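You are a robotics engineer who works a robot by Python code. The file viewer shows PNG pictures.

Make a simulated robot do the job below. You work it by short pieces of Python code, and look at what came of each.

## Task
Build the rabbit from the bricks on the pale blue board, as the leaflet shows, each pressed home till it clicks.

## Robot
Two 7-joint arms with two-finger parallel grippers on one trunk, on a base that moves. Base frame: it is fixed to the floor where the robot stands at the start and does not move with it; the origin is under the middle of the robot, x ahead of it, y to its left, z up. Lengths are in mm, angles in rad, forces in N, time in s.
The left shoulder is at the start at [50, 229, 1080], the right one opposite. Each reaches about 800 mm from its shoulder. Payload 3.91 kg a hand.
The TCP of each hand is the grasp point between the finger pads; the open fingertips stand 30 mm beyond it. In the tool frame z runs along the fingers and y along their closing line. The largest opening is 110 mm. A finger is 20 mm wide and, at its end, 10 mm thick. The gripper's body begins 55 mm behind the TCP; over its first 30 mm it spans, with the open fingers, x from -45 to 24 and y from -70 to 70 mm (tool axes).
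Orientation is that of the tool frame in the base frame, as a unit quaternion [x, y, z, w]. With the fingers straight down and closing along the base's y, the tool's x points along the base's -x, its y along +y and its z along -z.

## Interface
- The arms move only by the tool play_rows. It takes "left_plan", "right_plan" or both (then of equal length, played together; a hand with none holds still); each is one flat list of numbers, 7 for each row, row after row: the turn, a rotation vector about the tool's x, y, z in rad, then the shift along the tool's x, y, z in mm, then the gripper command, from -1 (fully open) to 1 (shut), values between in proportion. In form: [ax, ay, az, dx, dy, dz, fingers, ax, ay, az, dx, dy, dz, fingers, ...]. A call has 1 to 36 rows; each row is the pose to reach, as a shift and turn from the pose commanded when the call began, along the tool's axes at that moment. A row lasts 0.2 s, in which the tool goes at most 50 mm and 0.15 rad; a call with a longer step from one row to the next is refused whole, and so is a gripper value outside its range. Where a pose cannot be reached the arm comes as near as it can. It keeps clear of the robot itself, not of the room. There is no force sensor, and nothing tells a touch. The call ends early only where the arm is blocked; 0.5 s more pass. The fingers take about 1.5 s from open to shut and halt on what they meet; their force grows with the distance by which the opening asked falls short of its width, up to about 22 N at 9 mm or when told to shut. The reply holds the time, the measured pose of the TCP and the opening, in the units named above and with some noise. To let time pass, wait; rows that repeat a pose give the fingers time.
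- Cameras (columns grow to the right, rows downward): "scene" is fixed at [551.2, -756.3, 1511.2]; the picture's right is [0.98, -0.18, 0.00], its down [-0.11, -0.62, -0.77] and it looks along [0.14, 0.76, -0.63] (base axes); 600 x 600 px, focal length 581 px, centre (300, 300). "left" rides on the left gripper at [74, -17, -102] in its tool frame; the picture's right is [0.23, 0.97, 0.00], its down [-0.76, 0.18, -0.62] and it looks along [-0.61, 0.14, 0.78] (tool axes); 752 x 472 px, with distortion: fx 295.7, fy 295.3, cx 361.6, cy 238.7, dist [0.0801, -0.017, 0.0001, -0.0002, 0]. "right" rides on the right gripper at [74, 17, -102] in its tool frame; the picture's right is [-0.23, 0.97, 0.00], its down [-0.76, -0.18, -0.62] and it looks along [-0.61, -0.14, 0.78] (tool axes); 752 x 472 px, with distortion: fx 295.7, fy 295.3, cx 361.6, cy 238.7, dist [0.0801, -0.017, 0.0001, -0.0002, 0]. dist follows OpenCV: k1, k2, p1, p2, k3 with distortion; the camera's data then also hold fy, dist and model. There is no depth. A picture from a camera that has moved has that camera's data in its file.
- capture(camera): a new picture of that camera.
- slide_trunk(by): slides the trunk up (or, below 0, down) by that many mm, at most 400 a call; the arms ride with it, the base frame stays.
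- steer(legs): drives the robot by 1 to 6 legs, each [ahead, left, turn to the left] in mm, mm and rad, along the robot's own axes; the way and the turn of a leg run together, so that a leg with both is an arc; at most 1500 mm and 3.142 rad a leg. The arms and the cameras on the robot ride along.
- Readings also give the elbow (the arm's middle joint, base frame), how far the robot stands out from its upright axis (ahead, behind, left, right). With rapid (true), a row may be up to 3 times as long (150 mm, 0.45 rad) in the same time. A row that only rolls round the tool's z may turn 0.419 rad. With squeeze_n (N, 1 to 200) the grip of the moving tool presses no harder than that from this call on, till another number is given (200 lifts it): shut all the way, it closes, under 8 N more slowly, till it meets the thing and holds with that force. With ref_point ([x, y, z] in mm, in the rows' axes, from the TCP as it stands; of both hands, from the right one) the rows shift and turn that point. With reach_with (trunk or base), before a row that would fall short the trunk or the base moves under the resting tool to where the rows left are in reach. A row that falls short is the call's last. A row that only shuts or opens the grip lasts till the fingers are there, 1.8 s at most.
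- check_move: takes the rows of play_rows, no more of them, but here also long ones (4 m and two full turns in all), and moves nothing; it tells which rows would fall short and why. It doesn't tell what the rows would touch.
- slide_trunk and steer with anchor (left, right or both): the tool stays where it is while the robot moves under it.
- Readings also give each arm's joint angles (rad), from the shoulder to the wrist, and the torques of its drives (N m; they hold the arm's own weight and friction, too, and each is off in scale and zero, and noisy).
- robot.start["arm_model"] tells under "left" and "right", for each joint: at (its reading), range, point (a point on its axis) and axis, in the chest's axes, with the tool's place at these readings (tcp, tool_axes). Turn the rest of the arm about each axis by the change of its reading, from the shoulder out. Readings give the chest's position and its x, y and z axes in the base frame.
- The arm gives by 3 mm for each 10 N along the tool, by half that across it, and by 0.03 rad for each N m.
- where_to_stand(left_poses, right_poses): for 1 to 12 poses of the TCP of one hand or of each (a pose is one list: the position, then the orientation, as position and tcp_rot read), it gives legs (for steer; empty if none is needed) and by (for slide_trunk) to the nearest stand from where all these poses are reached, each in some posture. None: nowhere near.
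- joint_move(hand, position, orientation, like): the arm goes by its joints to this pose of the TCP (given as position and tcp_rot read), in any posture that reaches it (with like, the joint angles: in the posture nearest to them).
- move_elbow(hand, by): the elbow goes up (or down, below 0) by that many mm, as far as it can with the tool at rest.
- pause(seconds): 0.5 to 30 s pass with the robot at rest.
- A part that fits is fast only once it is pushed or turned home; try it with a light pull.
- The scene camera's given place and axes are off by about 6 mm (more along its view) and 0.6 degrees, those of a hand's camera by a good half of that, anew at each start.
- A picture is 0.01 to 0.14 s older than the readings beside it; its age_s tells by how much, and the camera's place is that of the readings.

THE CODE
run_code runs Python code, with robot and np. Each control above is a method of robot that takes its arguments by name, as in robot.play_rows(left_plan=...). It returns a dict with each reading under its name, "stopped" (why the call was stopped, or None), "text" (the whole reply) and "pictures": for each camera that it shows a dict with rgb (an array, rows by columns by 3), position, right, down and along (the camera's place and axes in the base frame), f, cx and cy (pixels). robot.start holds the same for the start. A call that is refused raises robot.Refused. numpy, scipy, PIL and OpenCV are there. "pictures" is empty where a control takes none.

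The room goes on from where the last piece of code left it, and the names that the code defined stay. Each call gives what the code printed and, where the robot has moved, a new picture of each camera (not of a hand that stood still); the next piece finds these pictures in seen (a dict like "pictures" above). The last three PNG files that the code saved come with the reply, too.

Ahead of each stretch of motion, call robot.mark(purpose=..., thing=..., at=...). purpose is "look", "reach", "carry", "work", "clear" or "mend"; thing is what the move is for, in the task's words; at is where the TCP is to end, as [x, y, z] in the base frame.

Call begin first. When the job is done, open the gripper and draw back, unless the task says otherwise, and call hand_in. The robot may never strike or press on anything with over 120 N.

Request:
begin()

```text
The code runs in /workdir/runs/start0.
time: 0.0
left_position: [245.1, 153.2, 1106.9]
left_tcp_rot: [0.0, 1.0, -0.001, 0.0]
left_finger_gap: 109.8
left_joint angles: [2.419, 0.836, -1.581, 2.243, -0.737, 1.686, -1.684]
left_joint torques: [6.07, -2.94, 3.58, -4.38, 0.07, 0.09, 0.07]
left_elbow: [197.1, 444.9, 1250.0]
right_position: [350.2, -36.7, 1091.0]
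right_tcp_rot: [0.001, 1.0, 0.0, -0.001]
right_finger_gap: 109.9
right_joint angles: [1.883, 0.353, -1.253, 1.805, -1.168, 1.897, -1.573]
right_joint torques: [9.11, 0.24, 3.51, -1.34, 0.02, -0.02, -0.01]
right_elbow: [329.7, -316.4, 1176.0]
trunk travel left (down, up): [-300.0, 203.0]
robot x, y, heading: [5.2, 0.8, -0.002]
stands out: [405.0, 295.0, 504.0, 379.0]
chest position: [0.2, 0.4, 1080.4]
chest axes: [[1.0, 0.0, 0.0], [0.0, 1.0, 0.0], [0.0, 0.0, 1.0]]
at 0 s; pictures: scene, right, left
```

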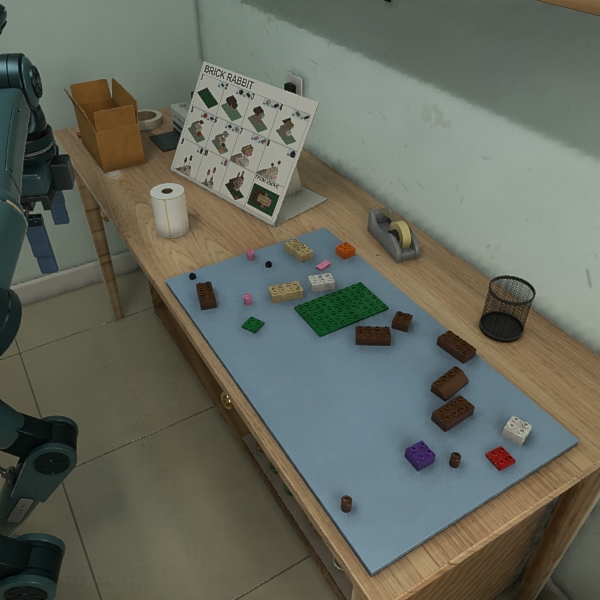

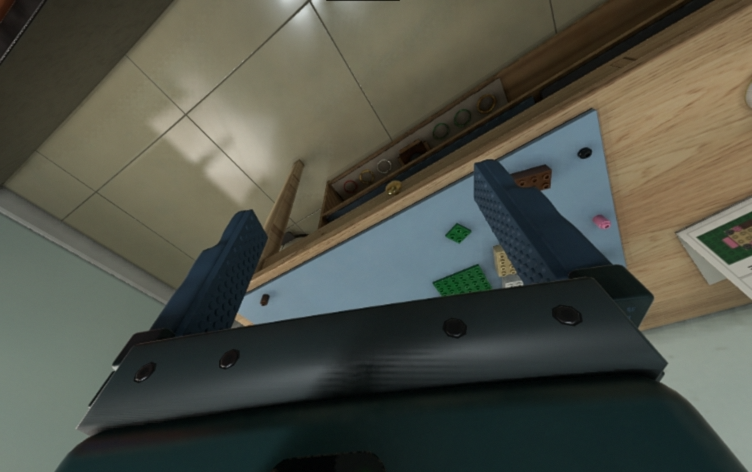

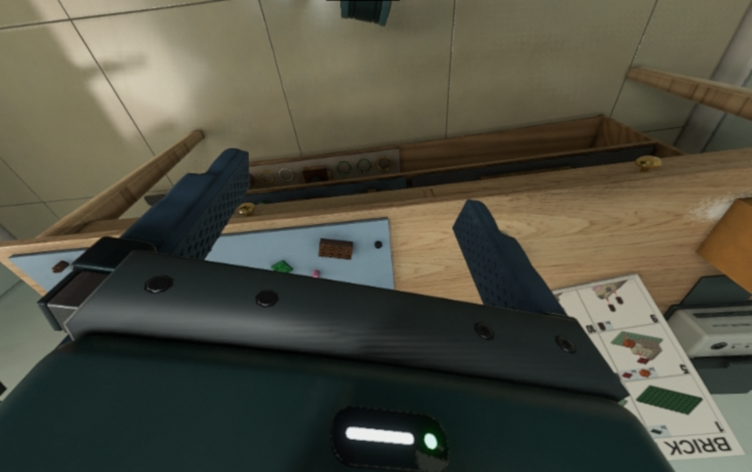

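```python
import cv2, numpy as np, os
from PIL import Image
print(os.getcwd())
s=robot.start
for k,v in s.items():
    if k not in('pictures',): print(k, v if k!='text' else '')
for c,p in s['pictures'].items():
    print(c,{k:v for k,v in p.items() if k!='rgb'})
def crop(rgb,x0,y0,x1,y1,sc,name,interp=cv2.INTER_CUBIC):
    im=cv2.resize(rgb[y0:y1,x0:x1],None,fx=sc,fy=sc,interpolation=interp)
    Image.fromarray(im).save(name)
sc0=s['pictures']['scene']
crop(sc0['rgb'],160,50,330,230,6,'a.png')
crop(sc0['rgb'],160,220,430,370,5,'b.png')
crop(sc0['rgb'],320,300,600,580,4,'c.png')
```

```text
/workdir/runs/start0
stopped None
text 
time 0.0
left_position [245.1, 153.2, 1106.9]
left_tcp_rot [0.0, 1.0, -0.001, 0.0]
left_finger_gap 109.8
left_joint angles [2.419, 0.836, -1.581, 2.243, -0.737, 1.686, -1.684]
left_joint torques [6.07, -2.94, 3.58, -4.38, 0.07, 0.09, 0.07]
left_elbow [197.1, 444.9, 1250.0]
right_position [350.2, -36.7, 1091.0]
right_tcp_rot [0.001, 1.0, 0.0, -0.001]
right_finger_gap 109.9
right_joint angles [1.883, 0.353, -1.253, 1.805, -1.168, 1.897, -1.573]
right_joint torques [9.11, 0.24, 3.51, -1.34, 0.02, -0.02, -0.01]
right_elbow [329.7, -316.4, 1176.0]
trunk travel left (down, up) [-300.0, 203.0]
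robot x, y, heading [5.2, 0.8, -0.002]
stands out [405.0, 295.0, 504.0, 379.0]
chest position [0.2, 0.4, 1080.4]
chest axes [[1.0, 0.0, 0.0], [0.0, 1.0, 0.0], [0.0, 0.0, 1.0]]
arm_model {'left': {'at': [2.41885, 0.83601, -1.58127, 2.24205, -0.7374, 1.68669, -1.68442], 'range': [[-1.15192, 2.96706], [-0.40143, 2.56563], [-2.56563, 2.56563], [0.03491, 2.51327], [-2.86234, 2.86234], [-2.00713, 2.00713], [-3.00197, 3.00197]], 'point': [[50.0, 164.6, 0.0], [50.0, 229.0, 0.0], [91.2, 298.0, 46.8], [197.4, 445.6, 166.9], [221.6, 354.2, 192.9], [245.0, 152.9, 216.9], [245.0, 152.8, 161.9]], 'axis': [[0.0, -1.0, 0.0], [-0.75, 0.0, 0.6614], [-0.4434, -0.742, -0.5029], [0.7448, 0.007, -0.6672], [-0.1146, 0.9864, -0.1176], [0.9933, 0.1155, 0.0006], [-0.0009, 0.0019, 1.0]], 'slides': [False, False, False, False, False, False, False], 'tcp': [245.1, 152.6, 26.9], 'tool_axes': [[-1.0, -0.0021, -0.0009], [-0.0021, 1.0, -0.0019], [0.0009, -0.0019, -1.0]]}, 'right': {'at': [1.88251, 0.35291, -1.2528, 1.80519, -1.16693, 1.89647, -1.57341], 'range': [[-1.15192, 2.96706], [-0.40143, 2.56563], [-2.56563, 2.56563], [0.03491, 2.51327], [-2.86234, 2.86234], [-2.00713, 2.00713], [-3.00197, 3.00197]], 'point': [[50.0, -164.6, 0.0], [50.0, -229.0, 0.0], [133.1, -261.1, 26.8], [331.2, -318.3, 97.2], [349.9, -230.0, 135.4], [350.6, -36.8, 200.8], [350.6, -36.7, 145.8]], 'axis': [[0.0, -1.0, 0.0], [0.3066, 0.0, -0.9518], [0.8931, -0.3457, 0.2877], [-0.3941, -0.2934, 0.871], [0.0033, 0.9472, 0.3206], [-1.0, 0.0035, -0.0001], [0.0001, 0.0006, -1.0]], 'slides': [False, False, False, False, False, False, False], 'tcp': [350.6, -36.6, 10.8], 'tool_axes': [[-1.0, 0.0009, -0.0001], [0.0009, 1.0, 0.0006], [0.0001, 0.0006, -1.0]]}}
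scene {'position': array([ 551.2, -756.3, 1511.2]), 'right': array([ 0.9836, -0.1804,  0.    ]), 'down': array([-0.1145, -0.6244, -0.7726]), 'along': array([ 0.1393,  0.76  , -0.6348]), 'f': 580.9, 'cx': 300.0, 'cy': 300.0, 'age_s': 0.102}
right {'position': array([ 275. ,  -21. , 1193.6]), 'right': array([2.275e-01, 9.737e-01, 1.000e-04]), 'down': array([ 0.7609, -0.1779,  0.624 ]), 'along': array([ 0.6077, -0.142 , -0.7814]), 'f': 295.7, 'cx': 361.6, 'cy': 238.7, 'fy': 295.3, 'dist': array([ 0.0801, -0.017 ,  0.0001, -0.0002,  0.    ]), 'model': 'radial', 'age_s': 0.113}
left {'position': array([ 171.6,  134.7, 1209.1]), 'right': array([-0.2298,  0.9732, -0.0039]), 'down': array([0.7605, 0.1821, 0.6232]), 'along': array([ 0.6072,  0.1403, -0.782 ]), 'f': 295.7, 'cx': 361.6, 'cy': 238.7, 'fy': 295.3, 'dist': array([ 0.0801, -0.017 ,  0.0001, -0.0002,  0.    ]), 'model': 'radial', 'age_s': 0.112}
at 0 s; pictures: a.png, b.png, c.png
```

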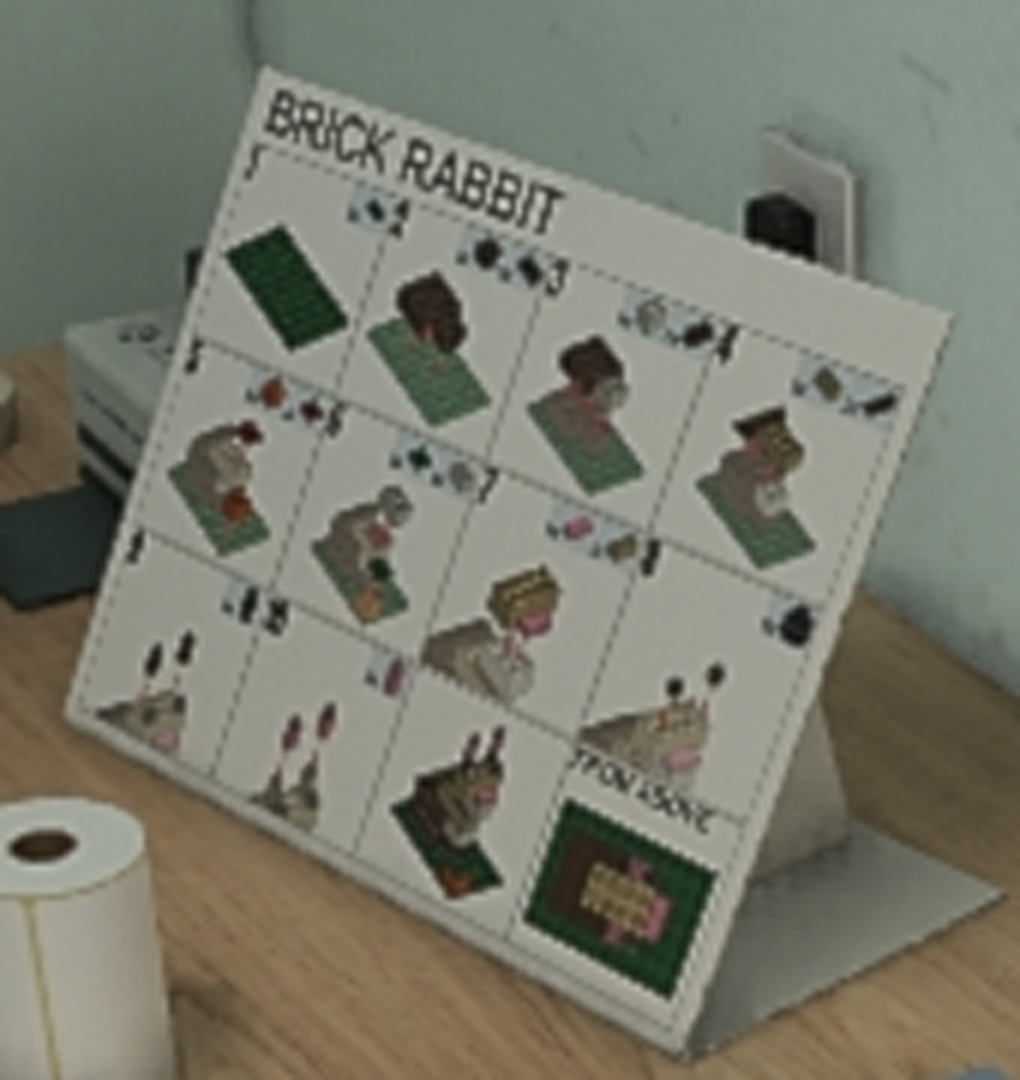

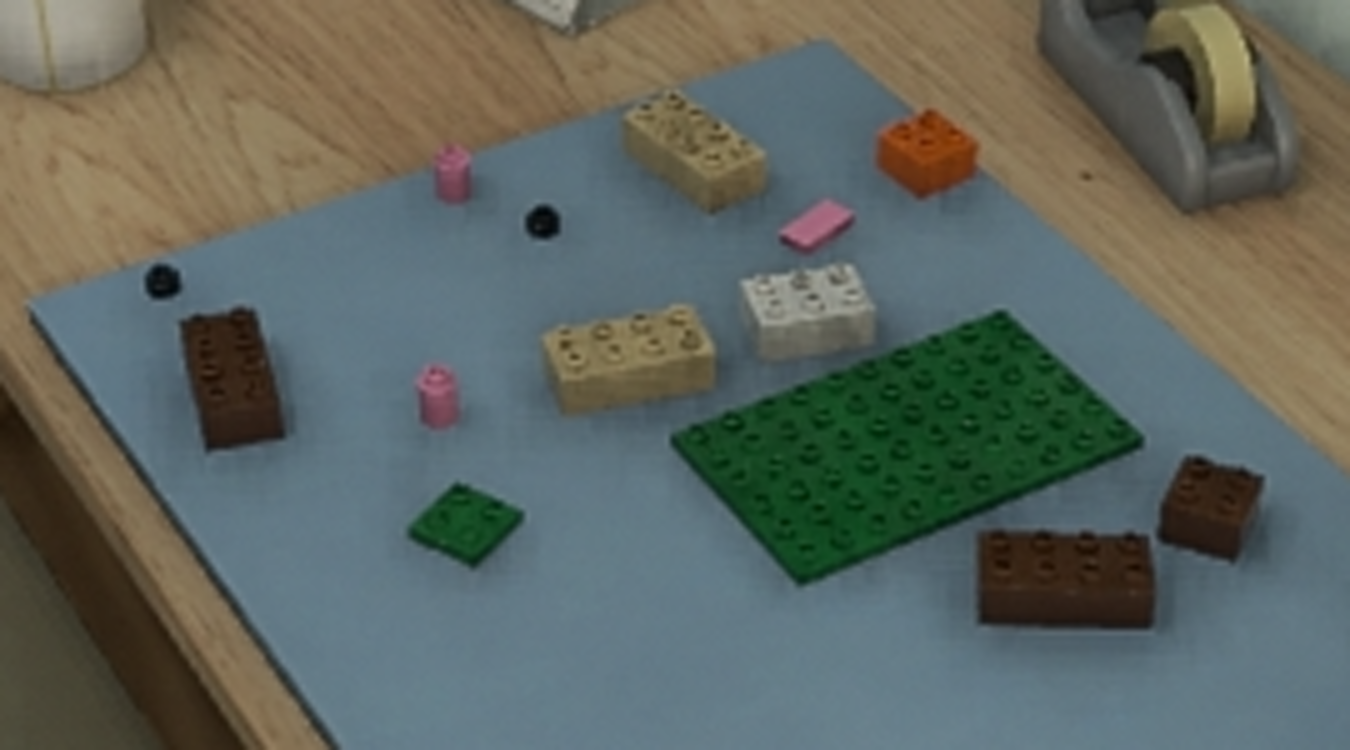

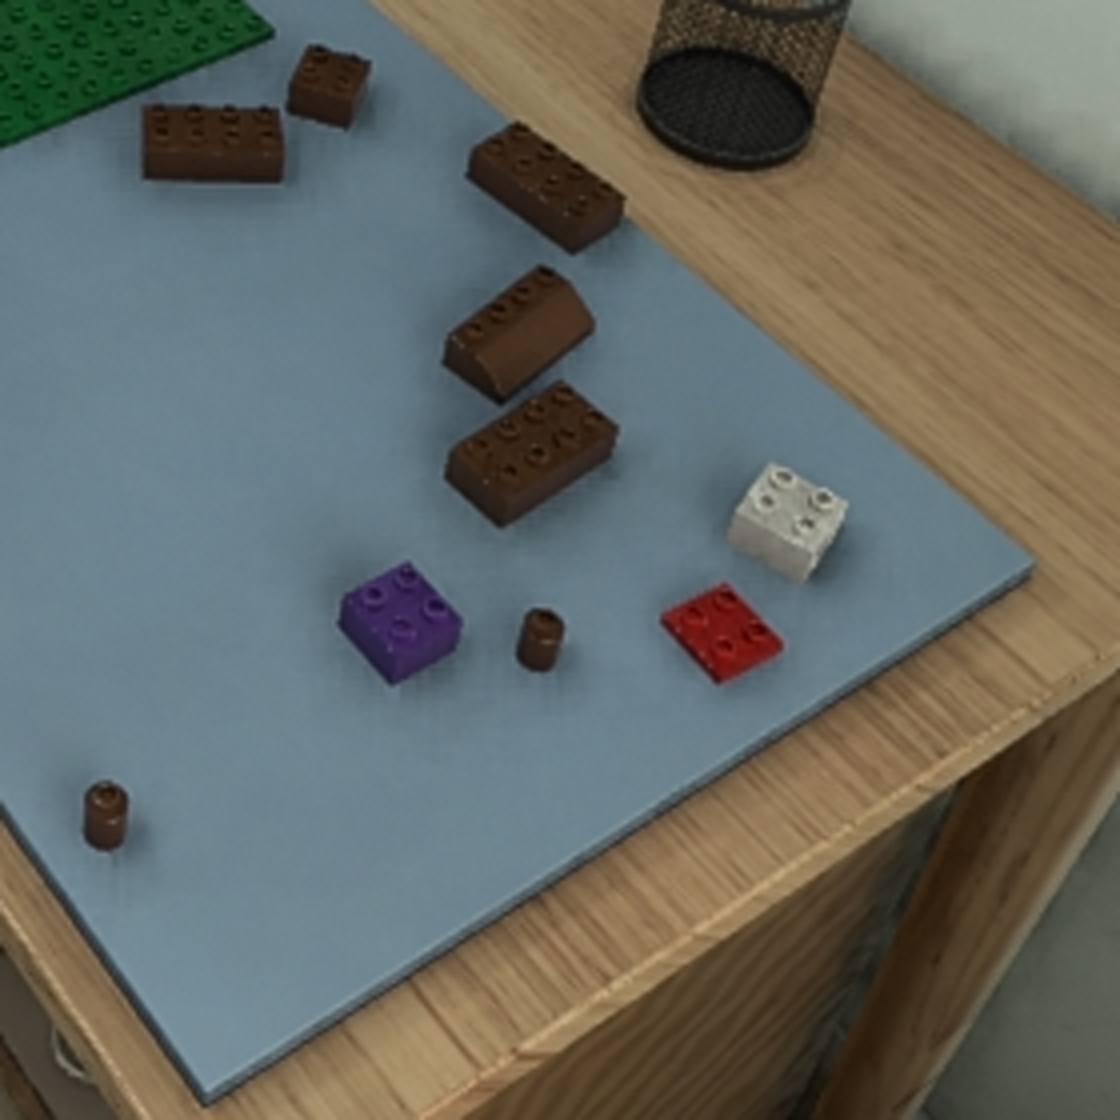

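```python
from scipy.spatial.transform import Rotation as Rot
from scipy.optimize import least_squares
np.set_printoptions(precision=2,suppress=True,linewidth=160)
def camR(p):
    R=np.array([p['right'],p['down'],p['along']],float)
    u,_,vt=np.linalg.svd(R); return u@vt
def camK(p): return np.array([[p['f'],0,p['cx']],[0,p.get('fy',p['f']),p['cy']],[0,0,1.]])
def camD(p): return np.array(p.get('dist',np.zeros(5)),float)
def proj(p,X):
    X=np.atleast_2d(np.array(X,float)); Y=(X-p['position'])@camR(p).T
    x=Y[:,0]/Y[:,2]; y=Y[:,1]/Y[:,2]; d=camD(p); r2=x*x+y*y
    k=1+d[0]*r2+d[1]*r2**2
    xd=x*k+2*d[2]*x*y+d[3]*(r2+2*x*x); yd=y*k+d[2]*(r2+2*y*y)+2*d[3]*x*y
    K=camK(p); return np.c_[K[0,0]*xd+K[0,2],K[1,1]*yd+K[1,2]]
def ray(p,uv):
    uv=np.atleast_2d(np.array(uv,float))
    n=cv2.undistortPointsIter(uv[:,None,:],camK(p),camD(p),None,None,(3,50,1e-9))[:,0]
    d=np.c_[n,np.ones(len(n))]@camR(p); return d/np.linalg.norm(d,axis=1)[:,None]
def onz(p,uv,z):
    d=ray(p,uv); t=(z-p['position'][2])/d[:,2]; return p['position']+d*t[:,None]
def tri(obs):
    A=np.zeros((3,3));b=np.zeros(3)
    for p,uv in obs:
        d=ray(p,uv)[0];M=np.eye(3)-np.outer(d,d);A+=M;b+=M@p['position']
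    X=np.linalg.solve(A,b); return X,[np.round(proj(p,X)[0]-uv,1) for p,uv in obs]
P0=s['pictures'];S,Rr,Ll=P0['scene'],P0['right'],P0['left']
print(tri([(S,(192.5,276)),(Rr,(585,153)),(Ll,(378,244))]))
print(tri([(S,(166,280)),(Rr,(596,109)),(Ll,(387,217))]))
print(tri([(S,(253,324.5)),(Rr,(458,233)),(Ll,(282,266))]))
print(tri([(S,(346.5,504)),(Rr,(265,299)),(Ll,(60,267))]))
print('leaflet BL',tri([(S,(171,169.5)),(Ll,(637,274))]))
print('leaflet BR',tri([(S,(274,226)),(Rr,(676,233))]))
crop(Ll['rgb'],540,260,752,472,5,'a.png')
crop(Rr['rgb'],400,90,752,330,4,'b.png')
```

```text
(array([509.6 , 241.7 , 781.65]), [array([ 2. , -2.1]), array([-0.4, -4.5]), array([-1.4,  0.1])])
(array([453.23, 244.42, 774.93]), [array([ 1.6, -1.4]), array([-1. , -5.1]), array([-0.8,  1.2])])
(array([615.47,  70.71, 777.7 ]), [array([ 1.7, -1.9]), array([-0.6, -3.9]), array([-1.4,  1.1])])
(array([ 700.03, -328.36,  782.39]), [array([ 3.2, -3.7]), array([-0.6, -2.1]), array([-1.9, -0.8])])
leaflet BL (array([466.7 , 750.8 , 774.98]), [array([ 0.2, -1. ]), array([-1.1, -1.3])])
leaflet BR (array([704.07, 414.76, 774.86]), [array([ 0.4, -1.7]), array([-2.9, -1.6])])
at 0 s; pictures: a.png, b.png
```

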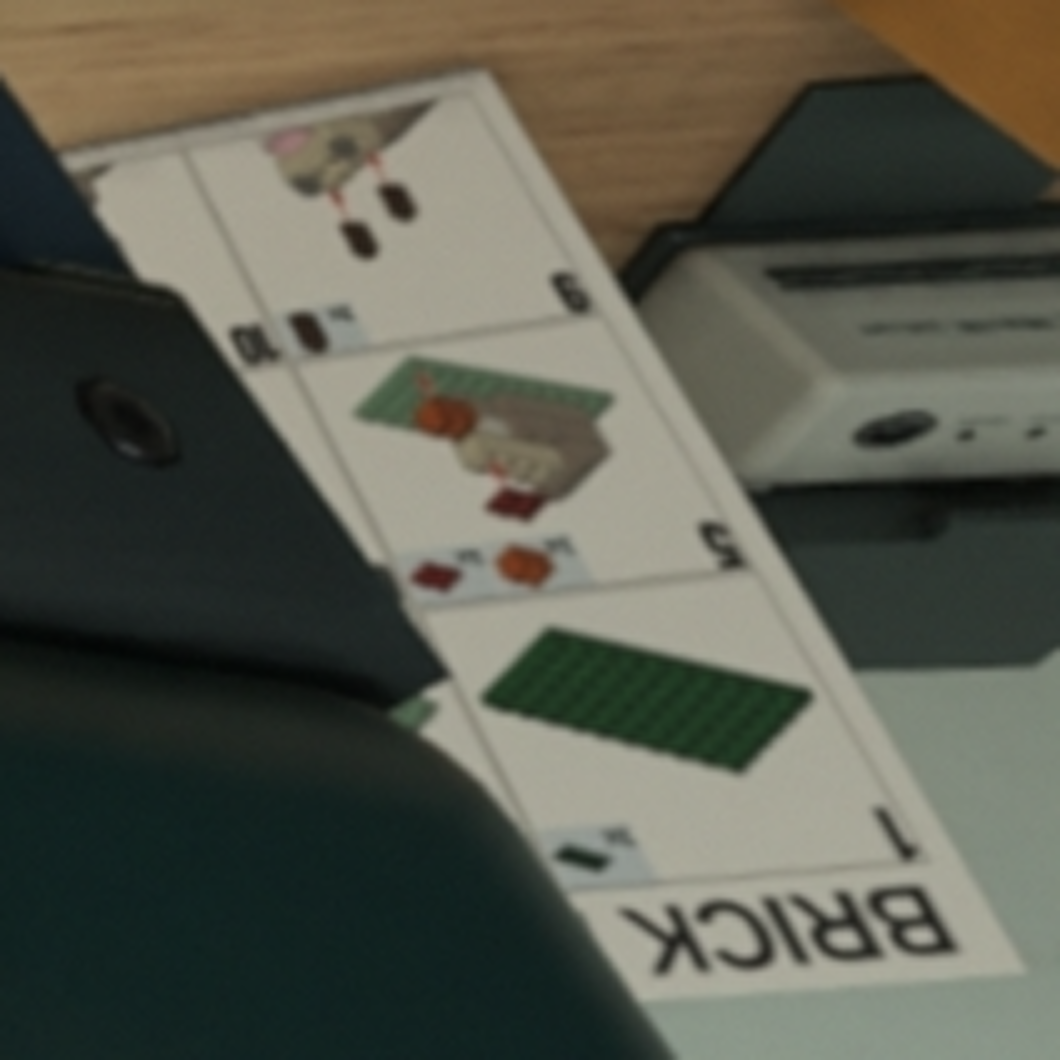

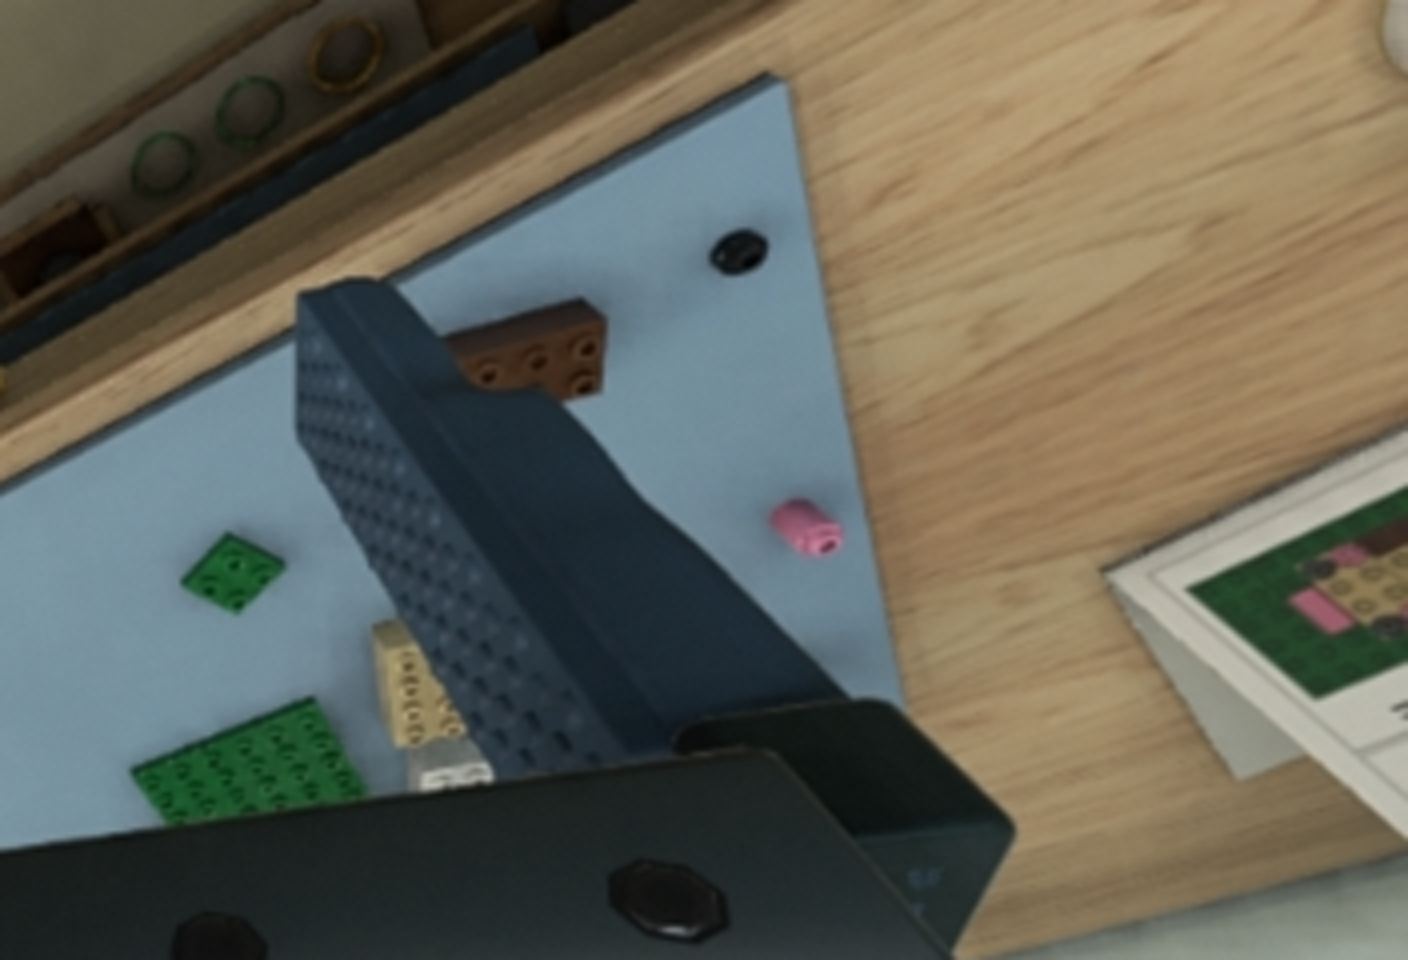

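```python
def topview(p,z,x0,x1,y0,y1,res,name=None,grid=100):
    # picture: up=+x, left=+y
    W=int((y1-y0)*res);H=int((x1-x0)*res)
    jj,ii=np.meshgrid(np.arange(W),np.arange(H))
    X=np.c_[(x1-ii/res).ravel(),(y1-jj/res).ravel(),np.full(W*H,z)]
    uv=proj(p,X).astype(np.float32)
    im=cv2.remap(p['rgb'],uv[:,0].reshape(H,W),uv[:,1].reshape(H,W),cv2.INTER_CUBIC)
    if grid:
        for x in np.arange(np.ceil(x0/grid)*grid,x1,grid):
            i=int((x1-x)*res);cv2.line(im,(0,i),(W,i),(255,255,0),1);cv2.putText(im,str(int(x)),(2,i-2),0,0.45,(255,255,0))
        for y in np.arange(np.ceil(y0/grid)*grid,y1,grid):
            j=int((y1-y)*res);cv2.line(im,(j,0),(j,H),(255,255,0),1);cv2.putText(im,str(int(y)),(j+2,12),0,0.45,(255,255,0))
    if name: Image.fromarray(im).save(name)
    return im
topview(S,777,250,1250,-600,900,1.0,'a.png')
print(onz(S,[(166,280),(325,227.5),(578,441),(372,574)],777))
print('plate',onz(S,[(294.5,307.5),(360.5,282),(388.5,307.5),(320.5,335.5)],781))
print('table',onz(S,[(55,131),(370,600),(600,462)],772))
for uv in [(204,61),(320,102),(274,226),(171,169.5)]: print(ray(S,uv))
```

```text
[[ 450.27  237.28  777.  ]
 [ 818.43  375.77  777.  ]
 [1071.03 -290.17  777.  ]
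 [ 703.47 -430.73  777.  ]]
plate [[696.78  97.14 781.  ]
 [844.45 152.8  781.  ]
 [877.02  64.09 781.  ]
 [730.05   9.68 781.  ]]
table [[ 114.59 1078.43  772.  ]
 [ 693.29 -459.02  772.  ]
 [1086.17 -327.98  772.  ]]
[[ 0.02  0.96 -0.29]]
[[ 0.2   0.91 -0.35]]
[[ 0.11  0.84 -0.53]]
[[-0.05  0.9  -0.44]]
at 0 s; pictures: a.png
```

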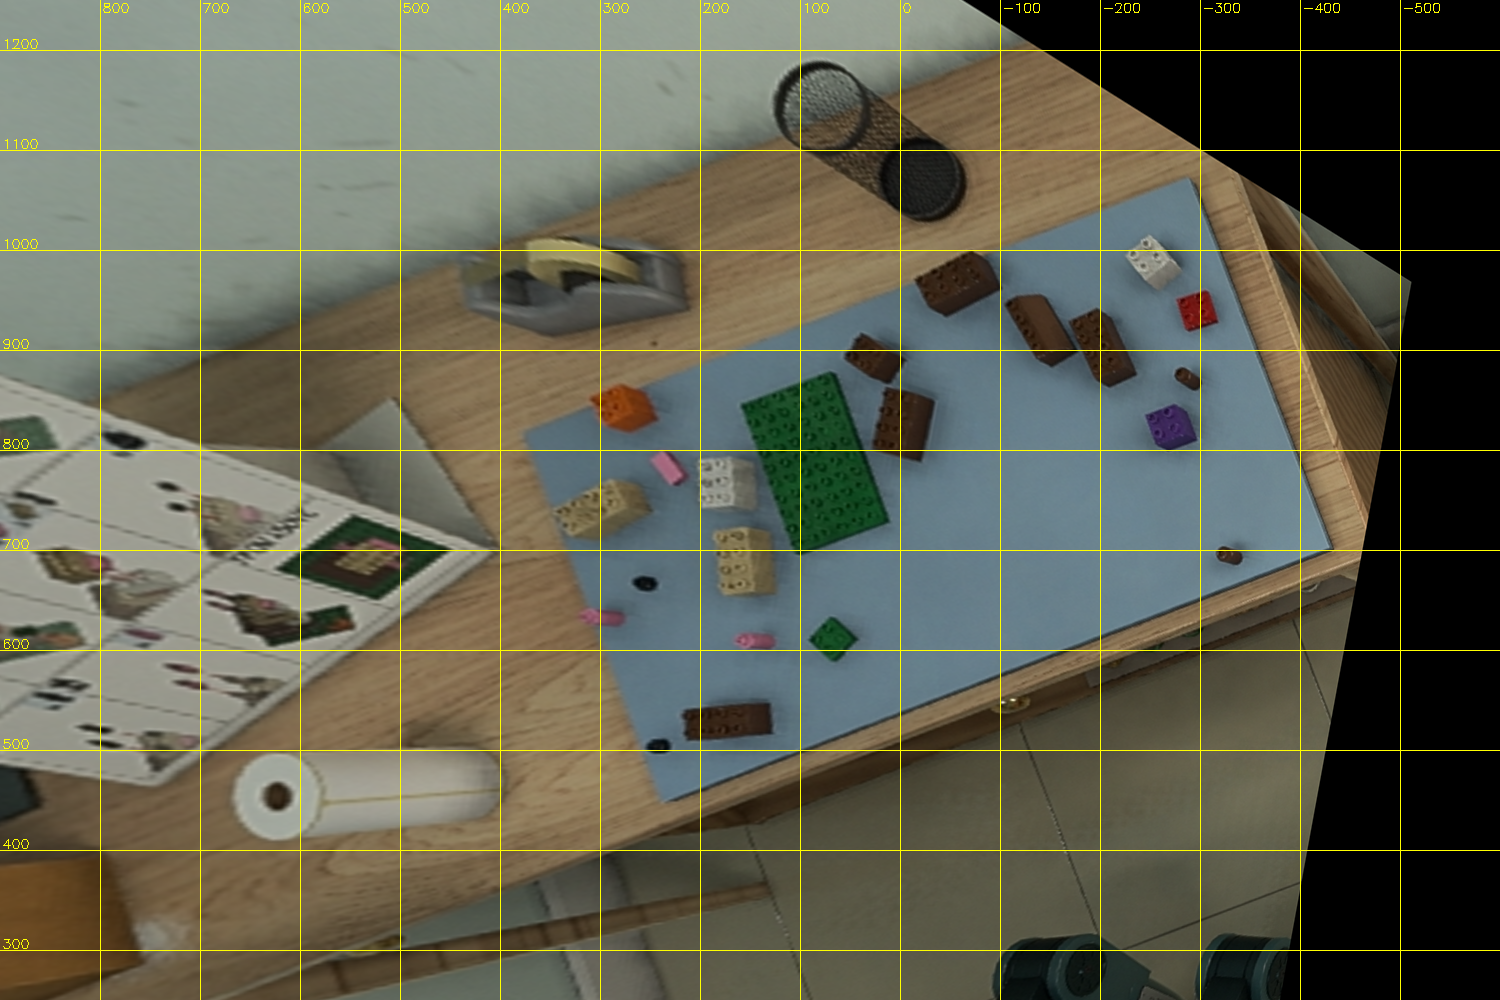

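```python
TL,e=tri([(S,(204,61)),(Ll,(745,454))]);print(TL,e)
BL=np.array([466.7,750.8,775]);BR=np.array([704.1,414.8,775])
ex=(BR-BL)/np.linalg.norm(BR-BL); ey=TL-BL; print(ey@ex,np.linalg.norm(ey),np.linalg.norm(BR-BL)); ey-=ex*(ey@ex); Hh=np.linalg.norm(ey); ey/=Hh
nl=np.cross(ex,ey);print(ex,ey,nl,np.degrees(np.arcsin(ey[2])))
print(proj(S,BR+ey*Hh))
import time
t=time.time()
r=robot.capture(camera='scene'); print(r['text'],time.time()-t)
def cap(cam,n=6):
    ps=[robot.capture(camera=cam)['pictures'][cam] for i in range(n)]
    p=dict(ps[-1]); p['rgb']=np.clip(np.mean([q['rgb'].astype(np.float32) for q in ps],0)+.5,0,255).astype(np.uint8)
    for k in('position','right','down','along'): p[k]=np.mean([q[k] for q in ps],0)
    p['all']=[q['position'] for q in ps]
    return p
S1=cap('scene',6); print(time.time()-t)
L1=cap('left',6); print(L1['all'])
im=np.clip((S1['rgb']/255.)**0.6*255,0,255).astype(np.uint8)
crop(im,0,0,400,600,2,'a.png')
print(robot.capture(camera='left')['text'])
```

```text
[ 587.68  836.68 1027.57] [array([0.1, 0.5]), array([1. , 0.9])]
-0.33096815741166613 292.9184451078736 411.4058336970928
[ 0.58 -0.82  0.  ] [0.41 0.29 0.86] [-0.7  -0.5   0.51] 59.569053684583295
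[[319.18 102.36]]
taken 1.4844028949737549
7.30399227142334
[array([ 171.6,  134.7, 1209.1]), array([ 171.6,  134.7, 1209.1]), array([ 171.6,  134.7, 1209.1]), array([ 171.6,  134.7, 1209.1]), array([ 171.6,  134.7, 1209.1]), array([ 171.6,  134.7, 1209.1])]
taken
at 0 s; pictures: a.png
```

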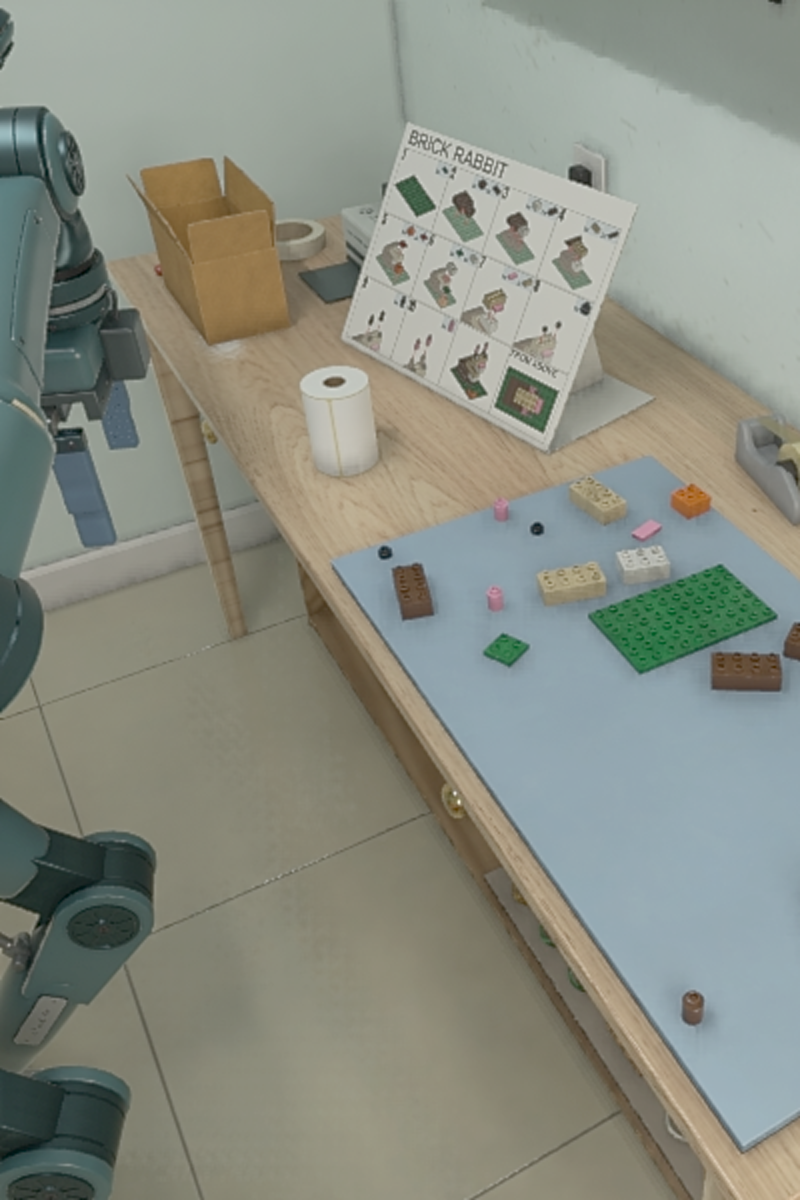

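```python
R1=cap('right',4)
def gam(rgb,g=0.6): return np.clip((rgb/255.)**g*255,0,255).astype(np.uint8)
crop(gam(R1['rgb']),230,0,700,300,3,'a.png')
crop(gam(L1['rgb']),130,0,752,260,2.3,'b.png')
crop(gam(S1['rgb']),80,200,400,600,3,'c.png')
TH=0.361
def uvz(X):
    X=np.atleast_2d(X);c,s_=np.cos(TH),np.sin(TH);return np.c_[X[:,0]*c+X[:,1]*s_,-X[:,0]*s_+X[:,1]*c,X[:,2]]
def xyz(U):
    U=np.atleast_2d(U);c,s_=np.cos(TH),np.sin(TH);return np.c_[U[:,0]*c-U[:,1]*s_,U[:,0]*s_+U[:,1]*c,U[:,2]]
X,e=tri([(S,(227,400)),(Rr,(393,188)),(Ll,(246,208))]);print('knob',uvz(X),e)
X,e=tri([(S,(77,452)),(Ll,(365,22))]);print('knee',X,e)
```

```text
knob [[ 508.61 -219.6   686.9 ]] [array([ 3.2, -2.8]), array([-0.7, -3.5]), array([-1.7, -0.4])]
knee [203.39 143.63 388.17] [array([ 5.7, -3.1]), array([-1.3, -8. ])]
at 0 s; pictures: a.png, b.png, c.png
```

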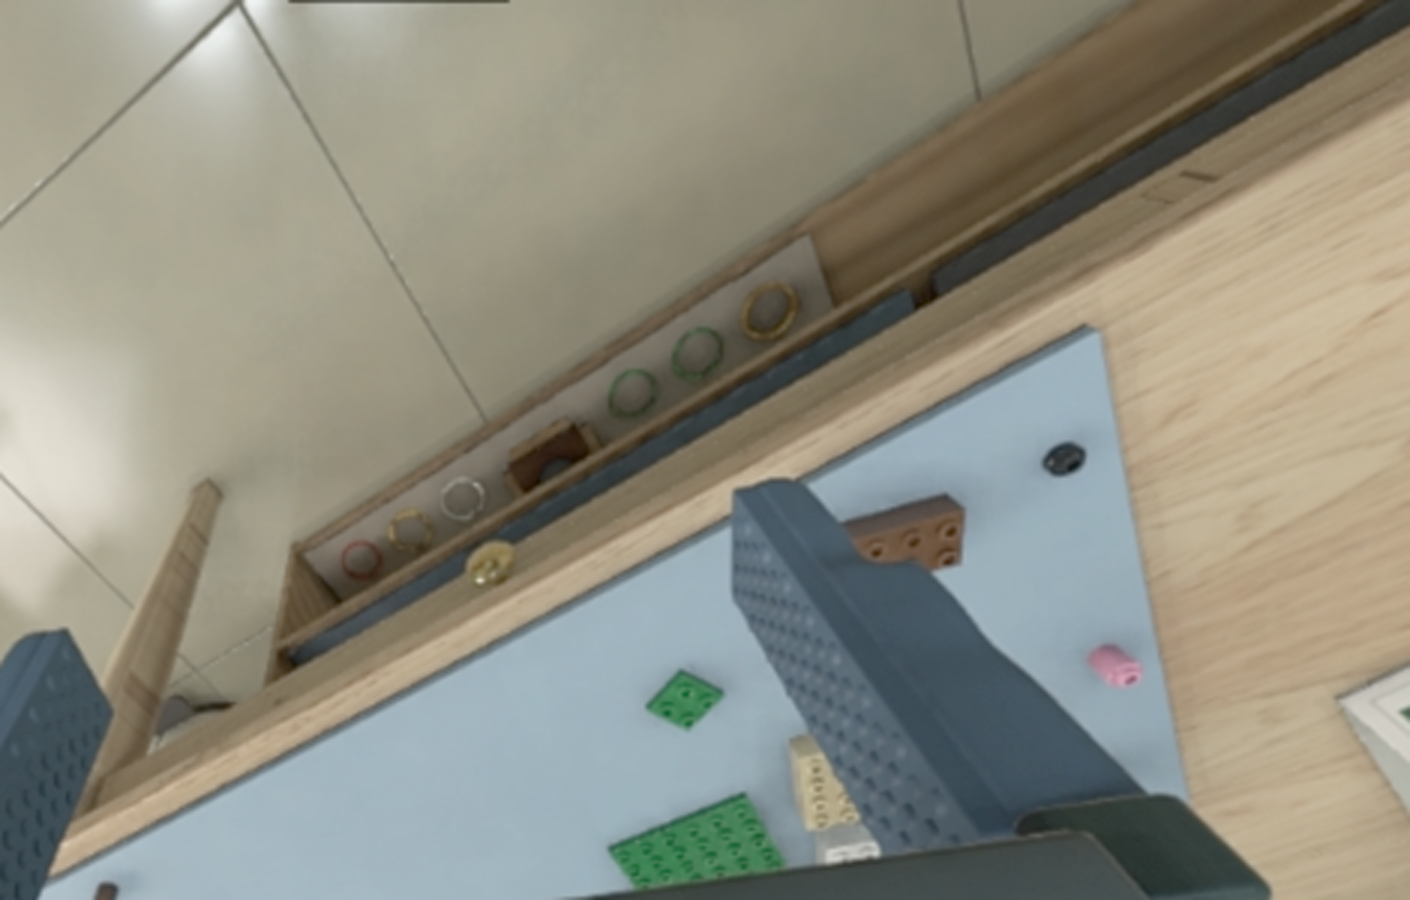

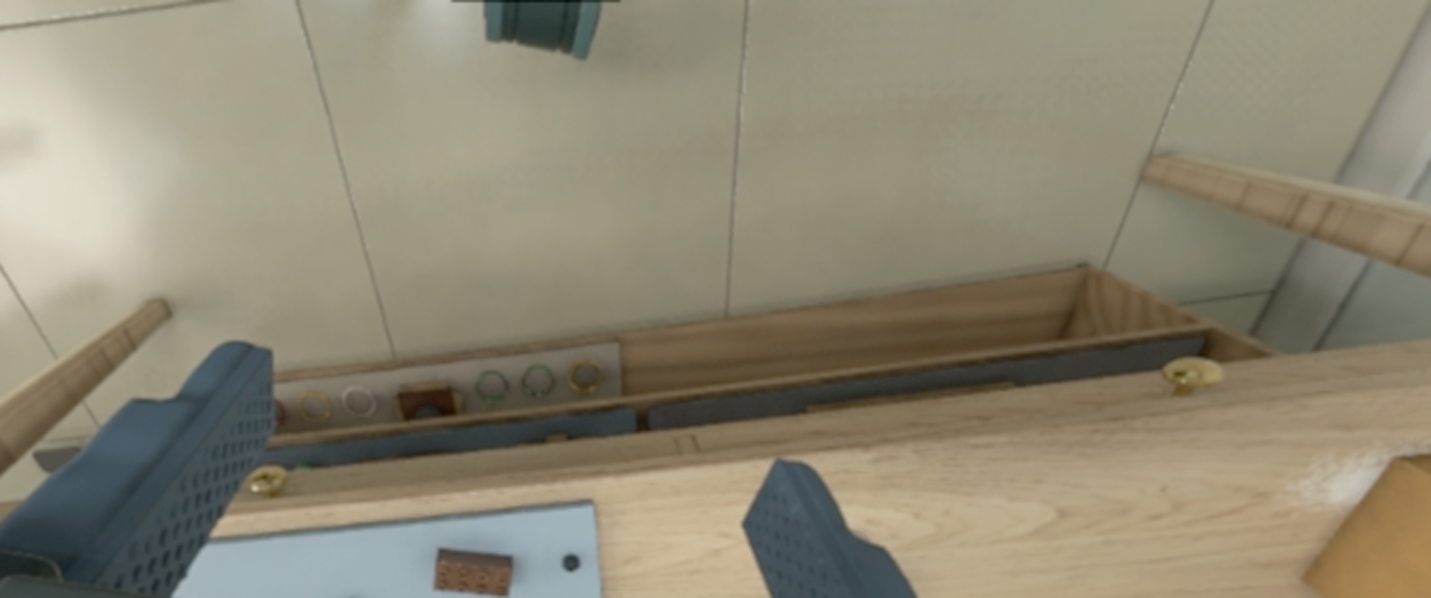

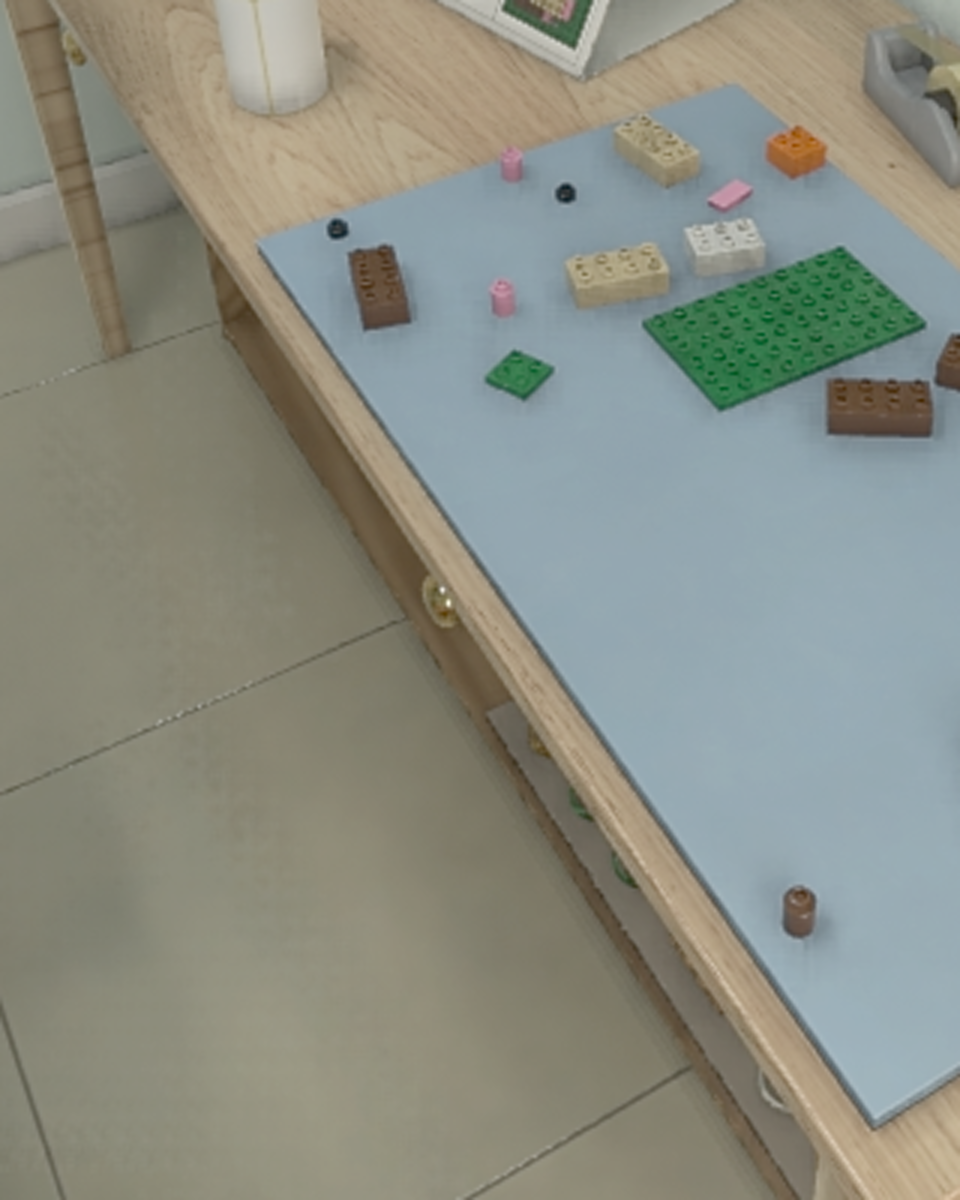

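```python
X,e=tri([(S,(80+487/3,200+712/3)),(Rr,(230+810/3,236/3)),(Ll,(130+620/2.3,342/2.3))]);print('tray corner',uvz(X),e)
X,e=tri([(S,(80+226/3,200+335/3)),(Ll,(130+1087/2.3,265/2.3))]);print('shelf corner',uvz(X),e)
X,e=tri([(S,(80+118/3,200+355/3)),(Ll,(130+1150/2.3,170/2.3))]);print('leg',uvz(X),e)
X,e=tri([(Rr,(230+207/3,483/3)),(Ll,(130+162/2.3,305/2.3))]);print('leg',uvz(X),e)
print('edge',uvz(onz(S,[(80+300/3,200+372/3),(80+700/3,200+970/3)],772)))
parts_px={'blackA':((192.5,276),783),'brownA':((206.5,293),796),'pinkA':((247.5,295),796),'green22':((253.3,323.5),783),'pinkB':((250.5,252),796),'blackB':((268.5,264),783),
'tanA':((299,247),796),'tanB':((286,288.5),796),'white23':((321,279),796),'tile':((323.3,264.5),783),'orange':((345.5,246.5),796),
'brownB':((373.3,332.5),796),'brown22':((402.5,317.5),796),'brownC':((457,343),796),'slope':((449.5,378),796),'brownD':((453,409),796),'white22':((517.5,426),796),'red':((500.5,457),783),'purple':((420.3,452),796),'earA':((455.5,456),796),'earB':((346.5,499.5),796)}
PP={k:onz(S,[uv],z)[0] for k,(uv,z) in parts_px.items()}
for k,v in PP.items(): print(k,v,uvz(v)[0])
def Rdown(yaw):  # yaw=0: tool x -> -x, y -> +y
    return Rot.from_euler('z',yaw)*Rot.from_quat([0,1,0,0])
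def pose(X,R): return list(map(float,X))+list(map(float,R.as_quat()))
for hand,ks in(('left',['orange','tanA','blackA','tile']),('right',['white22','red','earB','brownC','slope'])):
    ps=[pose(PP[k]+[0,0,20],Rdown(TH)) for k in ks]+[pose([787,81,900],Rdown(TH))]
    print(robot.where_to_stand(**{hand+'_poses':ps})['text'])
```

```text
tray corner [[684.42 149.52  46.42]] [array([ 3. , -2.7]), array([-0.8, -3.2]), array([-0.8, -0.4])]
shelf corner [[669.72 897.59  15.95]] [array([ 1.7, -1.9]), array([-0.5, -2.7])]
leg [[538.47 934.34  14.81]] [array([ 2.5, -2.4]), array([-0.3, -4.1])]
leg [[ 548.72 -639.15  -15.22]] [array([0.3, 0.3]), array([-0.2, -0.4])]
edge [[ 479.5   -75.23  772.  ]
 [ 480.54 -552.51  772.  ]]
blackA [505.36 233.11 783.  ] [555.13  39.58 783.  ]
brownA [531.08 154.45 796.  ] [551.4  -43.09 796.  ]
pinkA [609.76 133.65 796.  ] [617.66 -90.34 796.  ]
green22 [612.02  62.8  783.  ] [ 594.76 -157.42  783.  ]
pinkB [632.6  279.53 796.  ] [690.56  38.07 796.  ]
blackB [666.71 246.74 783.  ] [710.89  -4.66 783.  ]
tanA [738.89 279.46 796.  ] [789.97   0.46 796.  ]
tanB [687.31 140.34 796.  ] [ 692.58 -111.48  796.  ]
white23 [762.19 158.23 796.  ] [ 768.95 -121.18  796.  ]
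tile [781.45 223.85 783.  ] [810.14 -66.6  783.  ]
orange [839.14 263.04 796.  ] [877.96 -50.31 796.  ]
brownB [822.33 -15.54 796.  ] [ 763.84 -304.99  796.  ]
brown22 [887.5   14.59 796.  ] [ 835.44 -299.82  796.  ]
brownC [961.19 -69.01 796.  ] [ 874.86 -404.06  796.  ]
slope [ 916.37 -146.51  796.  ] [ 805.56 -460.73  796.  ]
brownD [ 896.89 -210.31  796.  ] [ 764.8  -513.54  796.  ]
white22 [ 981.5  -259.83  796.  ] [ 826.46 -589.76  796.  ]
red [ 937.79 -299.72  783.  ] [ 771.48 -611.64  783.  ]
purple [ 818.71 -278.44  796.  ] [ 667.6  -549.67  796.  ]
earA [ 866.96 -294.38  796.  ] [ 707.1  -581.63  796.  ]
earB [ 693.22 -334.33  796.  ] [ 530.45 -557.64  796.  ]
legs: [[375.0, -225.0, 0.0]]
by: -100.0
legs: [[375.0, -75.0, 0.0], [0.0, 0.0, 0.262]]
by: 0.0
at 0 s; pictures: scene
```

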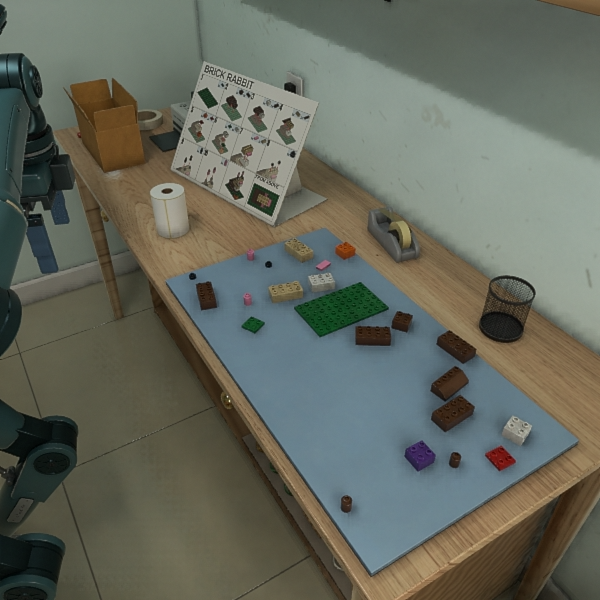

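```python
from scipy.spatial.transform import Slerp
import pickle
ST={'r':robot.start}
LOG=[]
def upd(r):
    ST['r']=r; LOG.append({k:v for k,v in r.items() if k not in('pictures',)}); return r
def cur(h):
    r=ST['r']; return np.array(r[h+'_position'],float),Rot.from_quat(r[h+'_tcp_rot'])
def show(r=None):
    r=r or ST['r']
    for h in('left','right'):
        if h+'_position' in r: print(h,r[h+'_position'],'uv',uvz(r[h+'_position'])[0],r[h+'_tcp_rot'],'gap',r[h+'_finger_gap'],'q',r[h+'_joint angles'],'elbow',r[h+'_elbow'])
    print('t',r['time'],'stopped',r['stopped'],'base',r.get('robot x, y, heading'),r.get('chest position'),r.get('stands out'))
robot.mark(purpose='reach',thing='bricks on the pale blue board',at=[480.,100.,1107.])
r=upd(robot.steer(legs=[[279,-184,TH]]))
show(); print(r['text'])
```

```text
left [482.2, 99.2, 1107.0] uv [ 486.16  -77.51 1107.  ] [-0.181, 0.984, -0.001, 0.001] gap 109.8 q [2.419, 0.836, -1.581, 2.241, -0.737, 1.686, -1.684] elbow [337.6, 357.1, 1247.2]
right [648.8, -40.3, 1091.5] uv [ 592.75 -266.87 1091.5 ] [-0.179, 0.984, 0.001, 0.0] gap 109.9 q [1.881, 0.353, -1.253, 1.805, -1.166, 1.897, -1.573] elbow [727.1, -310.6, 1176.3]
t 2.3 stopped None base [308.6, -129.3, 0.355] [305.6, -129.7, 1079.9] [404.0, 295.0, 505.0, 379.0]
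time: 2.3
left_position: [482.2, 99.2, 1107.0]
left_tcp_rot: [-0.181, 0.984, -0.001, 0.001]
left_finger_gap: 109.8
left_joint angles: [2.419, 0.836, -1.581, 2.241, -0.737, 1.686, -1.684]
left_joint torques: [6.51, -2.43, 3.6, -4.04, 0.04, 0.02, 0.06]
left_elbow: [337.6, 357.1, 1247.2]
right_position: [648.8, -40.3, 1091.5]
right_tcp_rot: [-0.179, 0.984, 0.001, 0.0]
right_finger_gap: 109.9
right_joint angles: [1.881, 0.353, -1.253, 1.805, -1.166, 1.897, -1.573]
right_joint torques: [9.39, 0.09, 3.49, -1.07, -0.04, -0.04, 0.03]
right_elbow: [727.1, -310.6, 1176.3]
trunk travel left (down, up): [-300.0, 203.0]
robot x, y, heading: [308.6, -129.3, 0.355]
stands out: [404.0, 295.0, 505.0, 379.0]
chest position: [305.6, -129.7, 1079.9]
chest axes: [[0.9359, 0.3522, 0.0005], [-0.3522, 0.9359, -0.0003], [-0.0005, 0.0001, 1.0]]
at 2 s; pictures: scene, right, left
```

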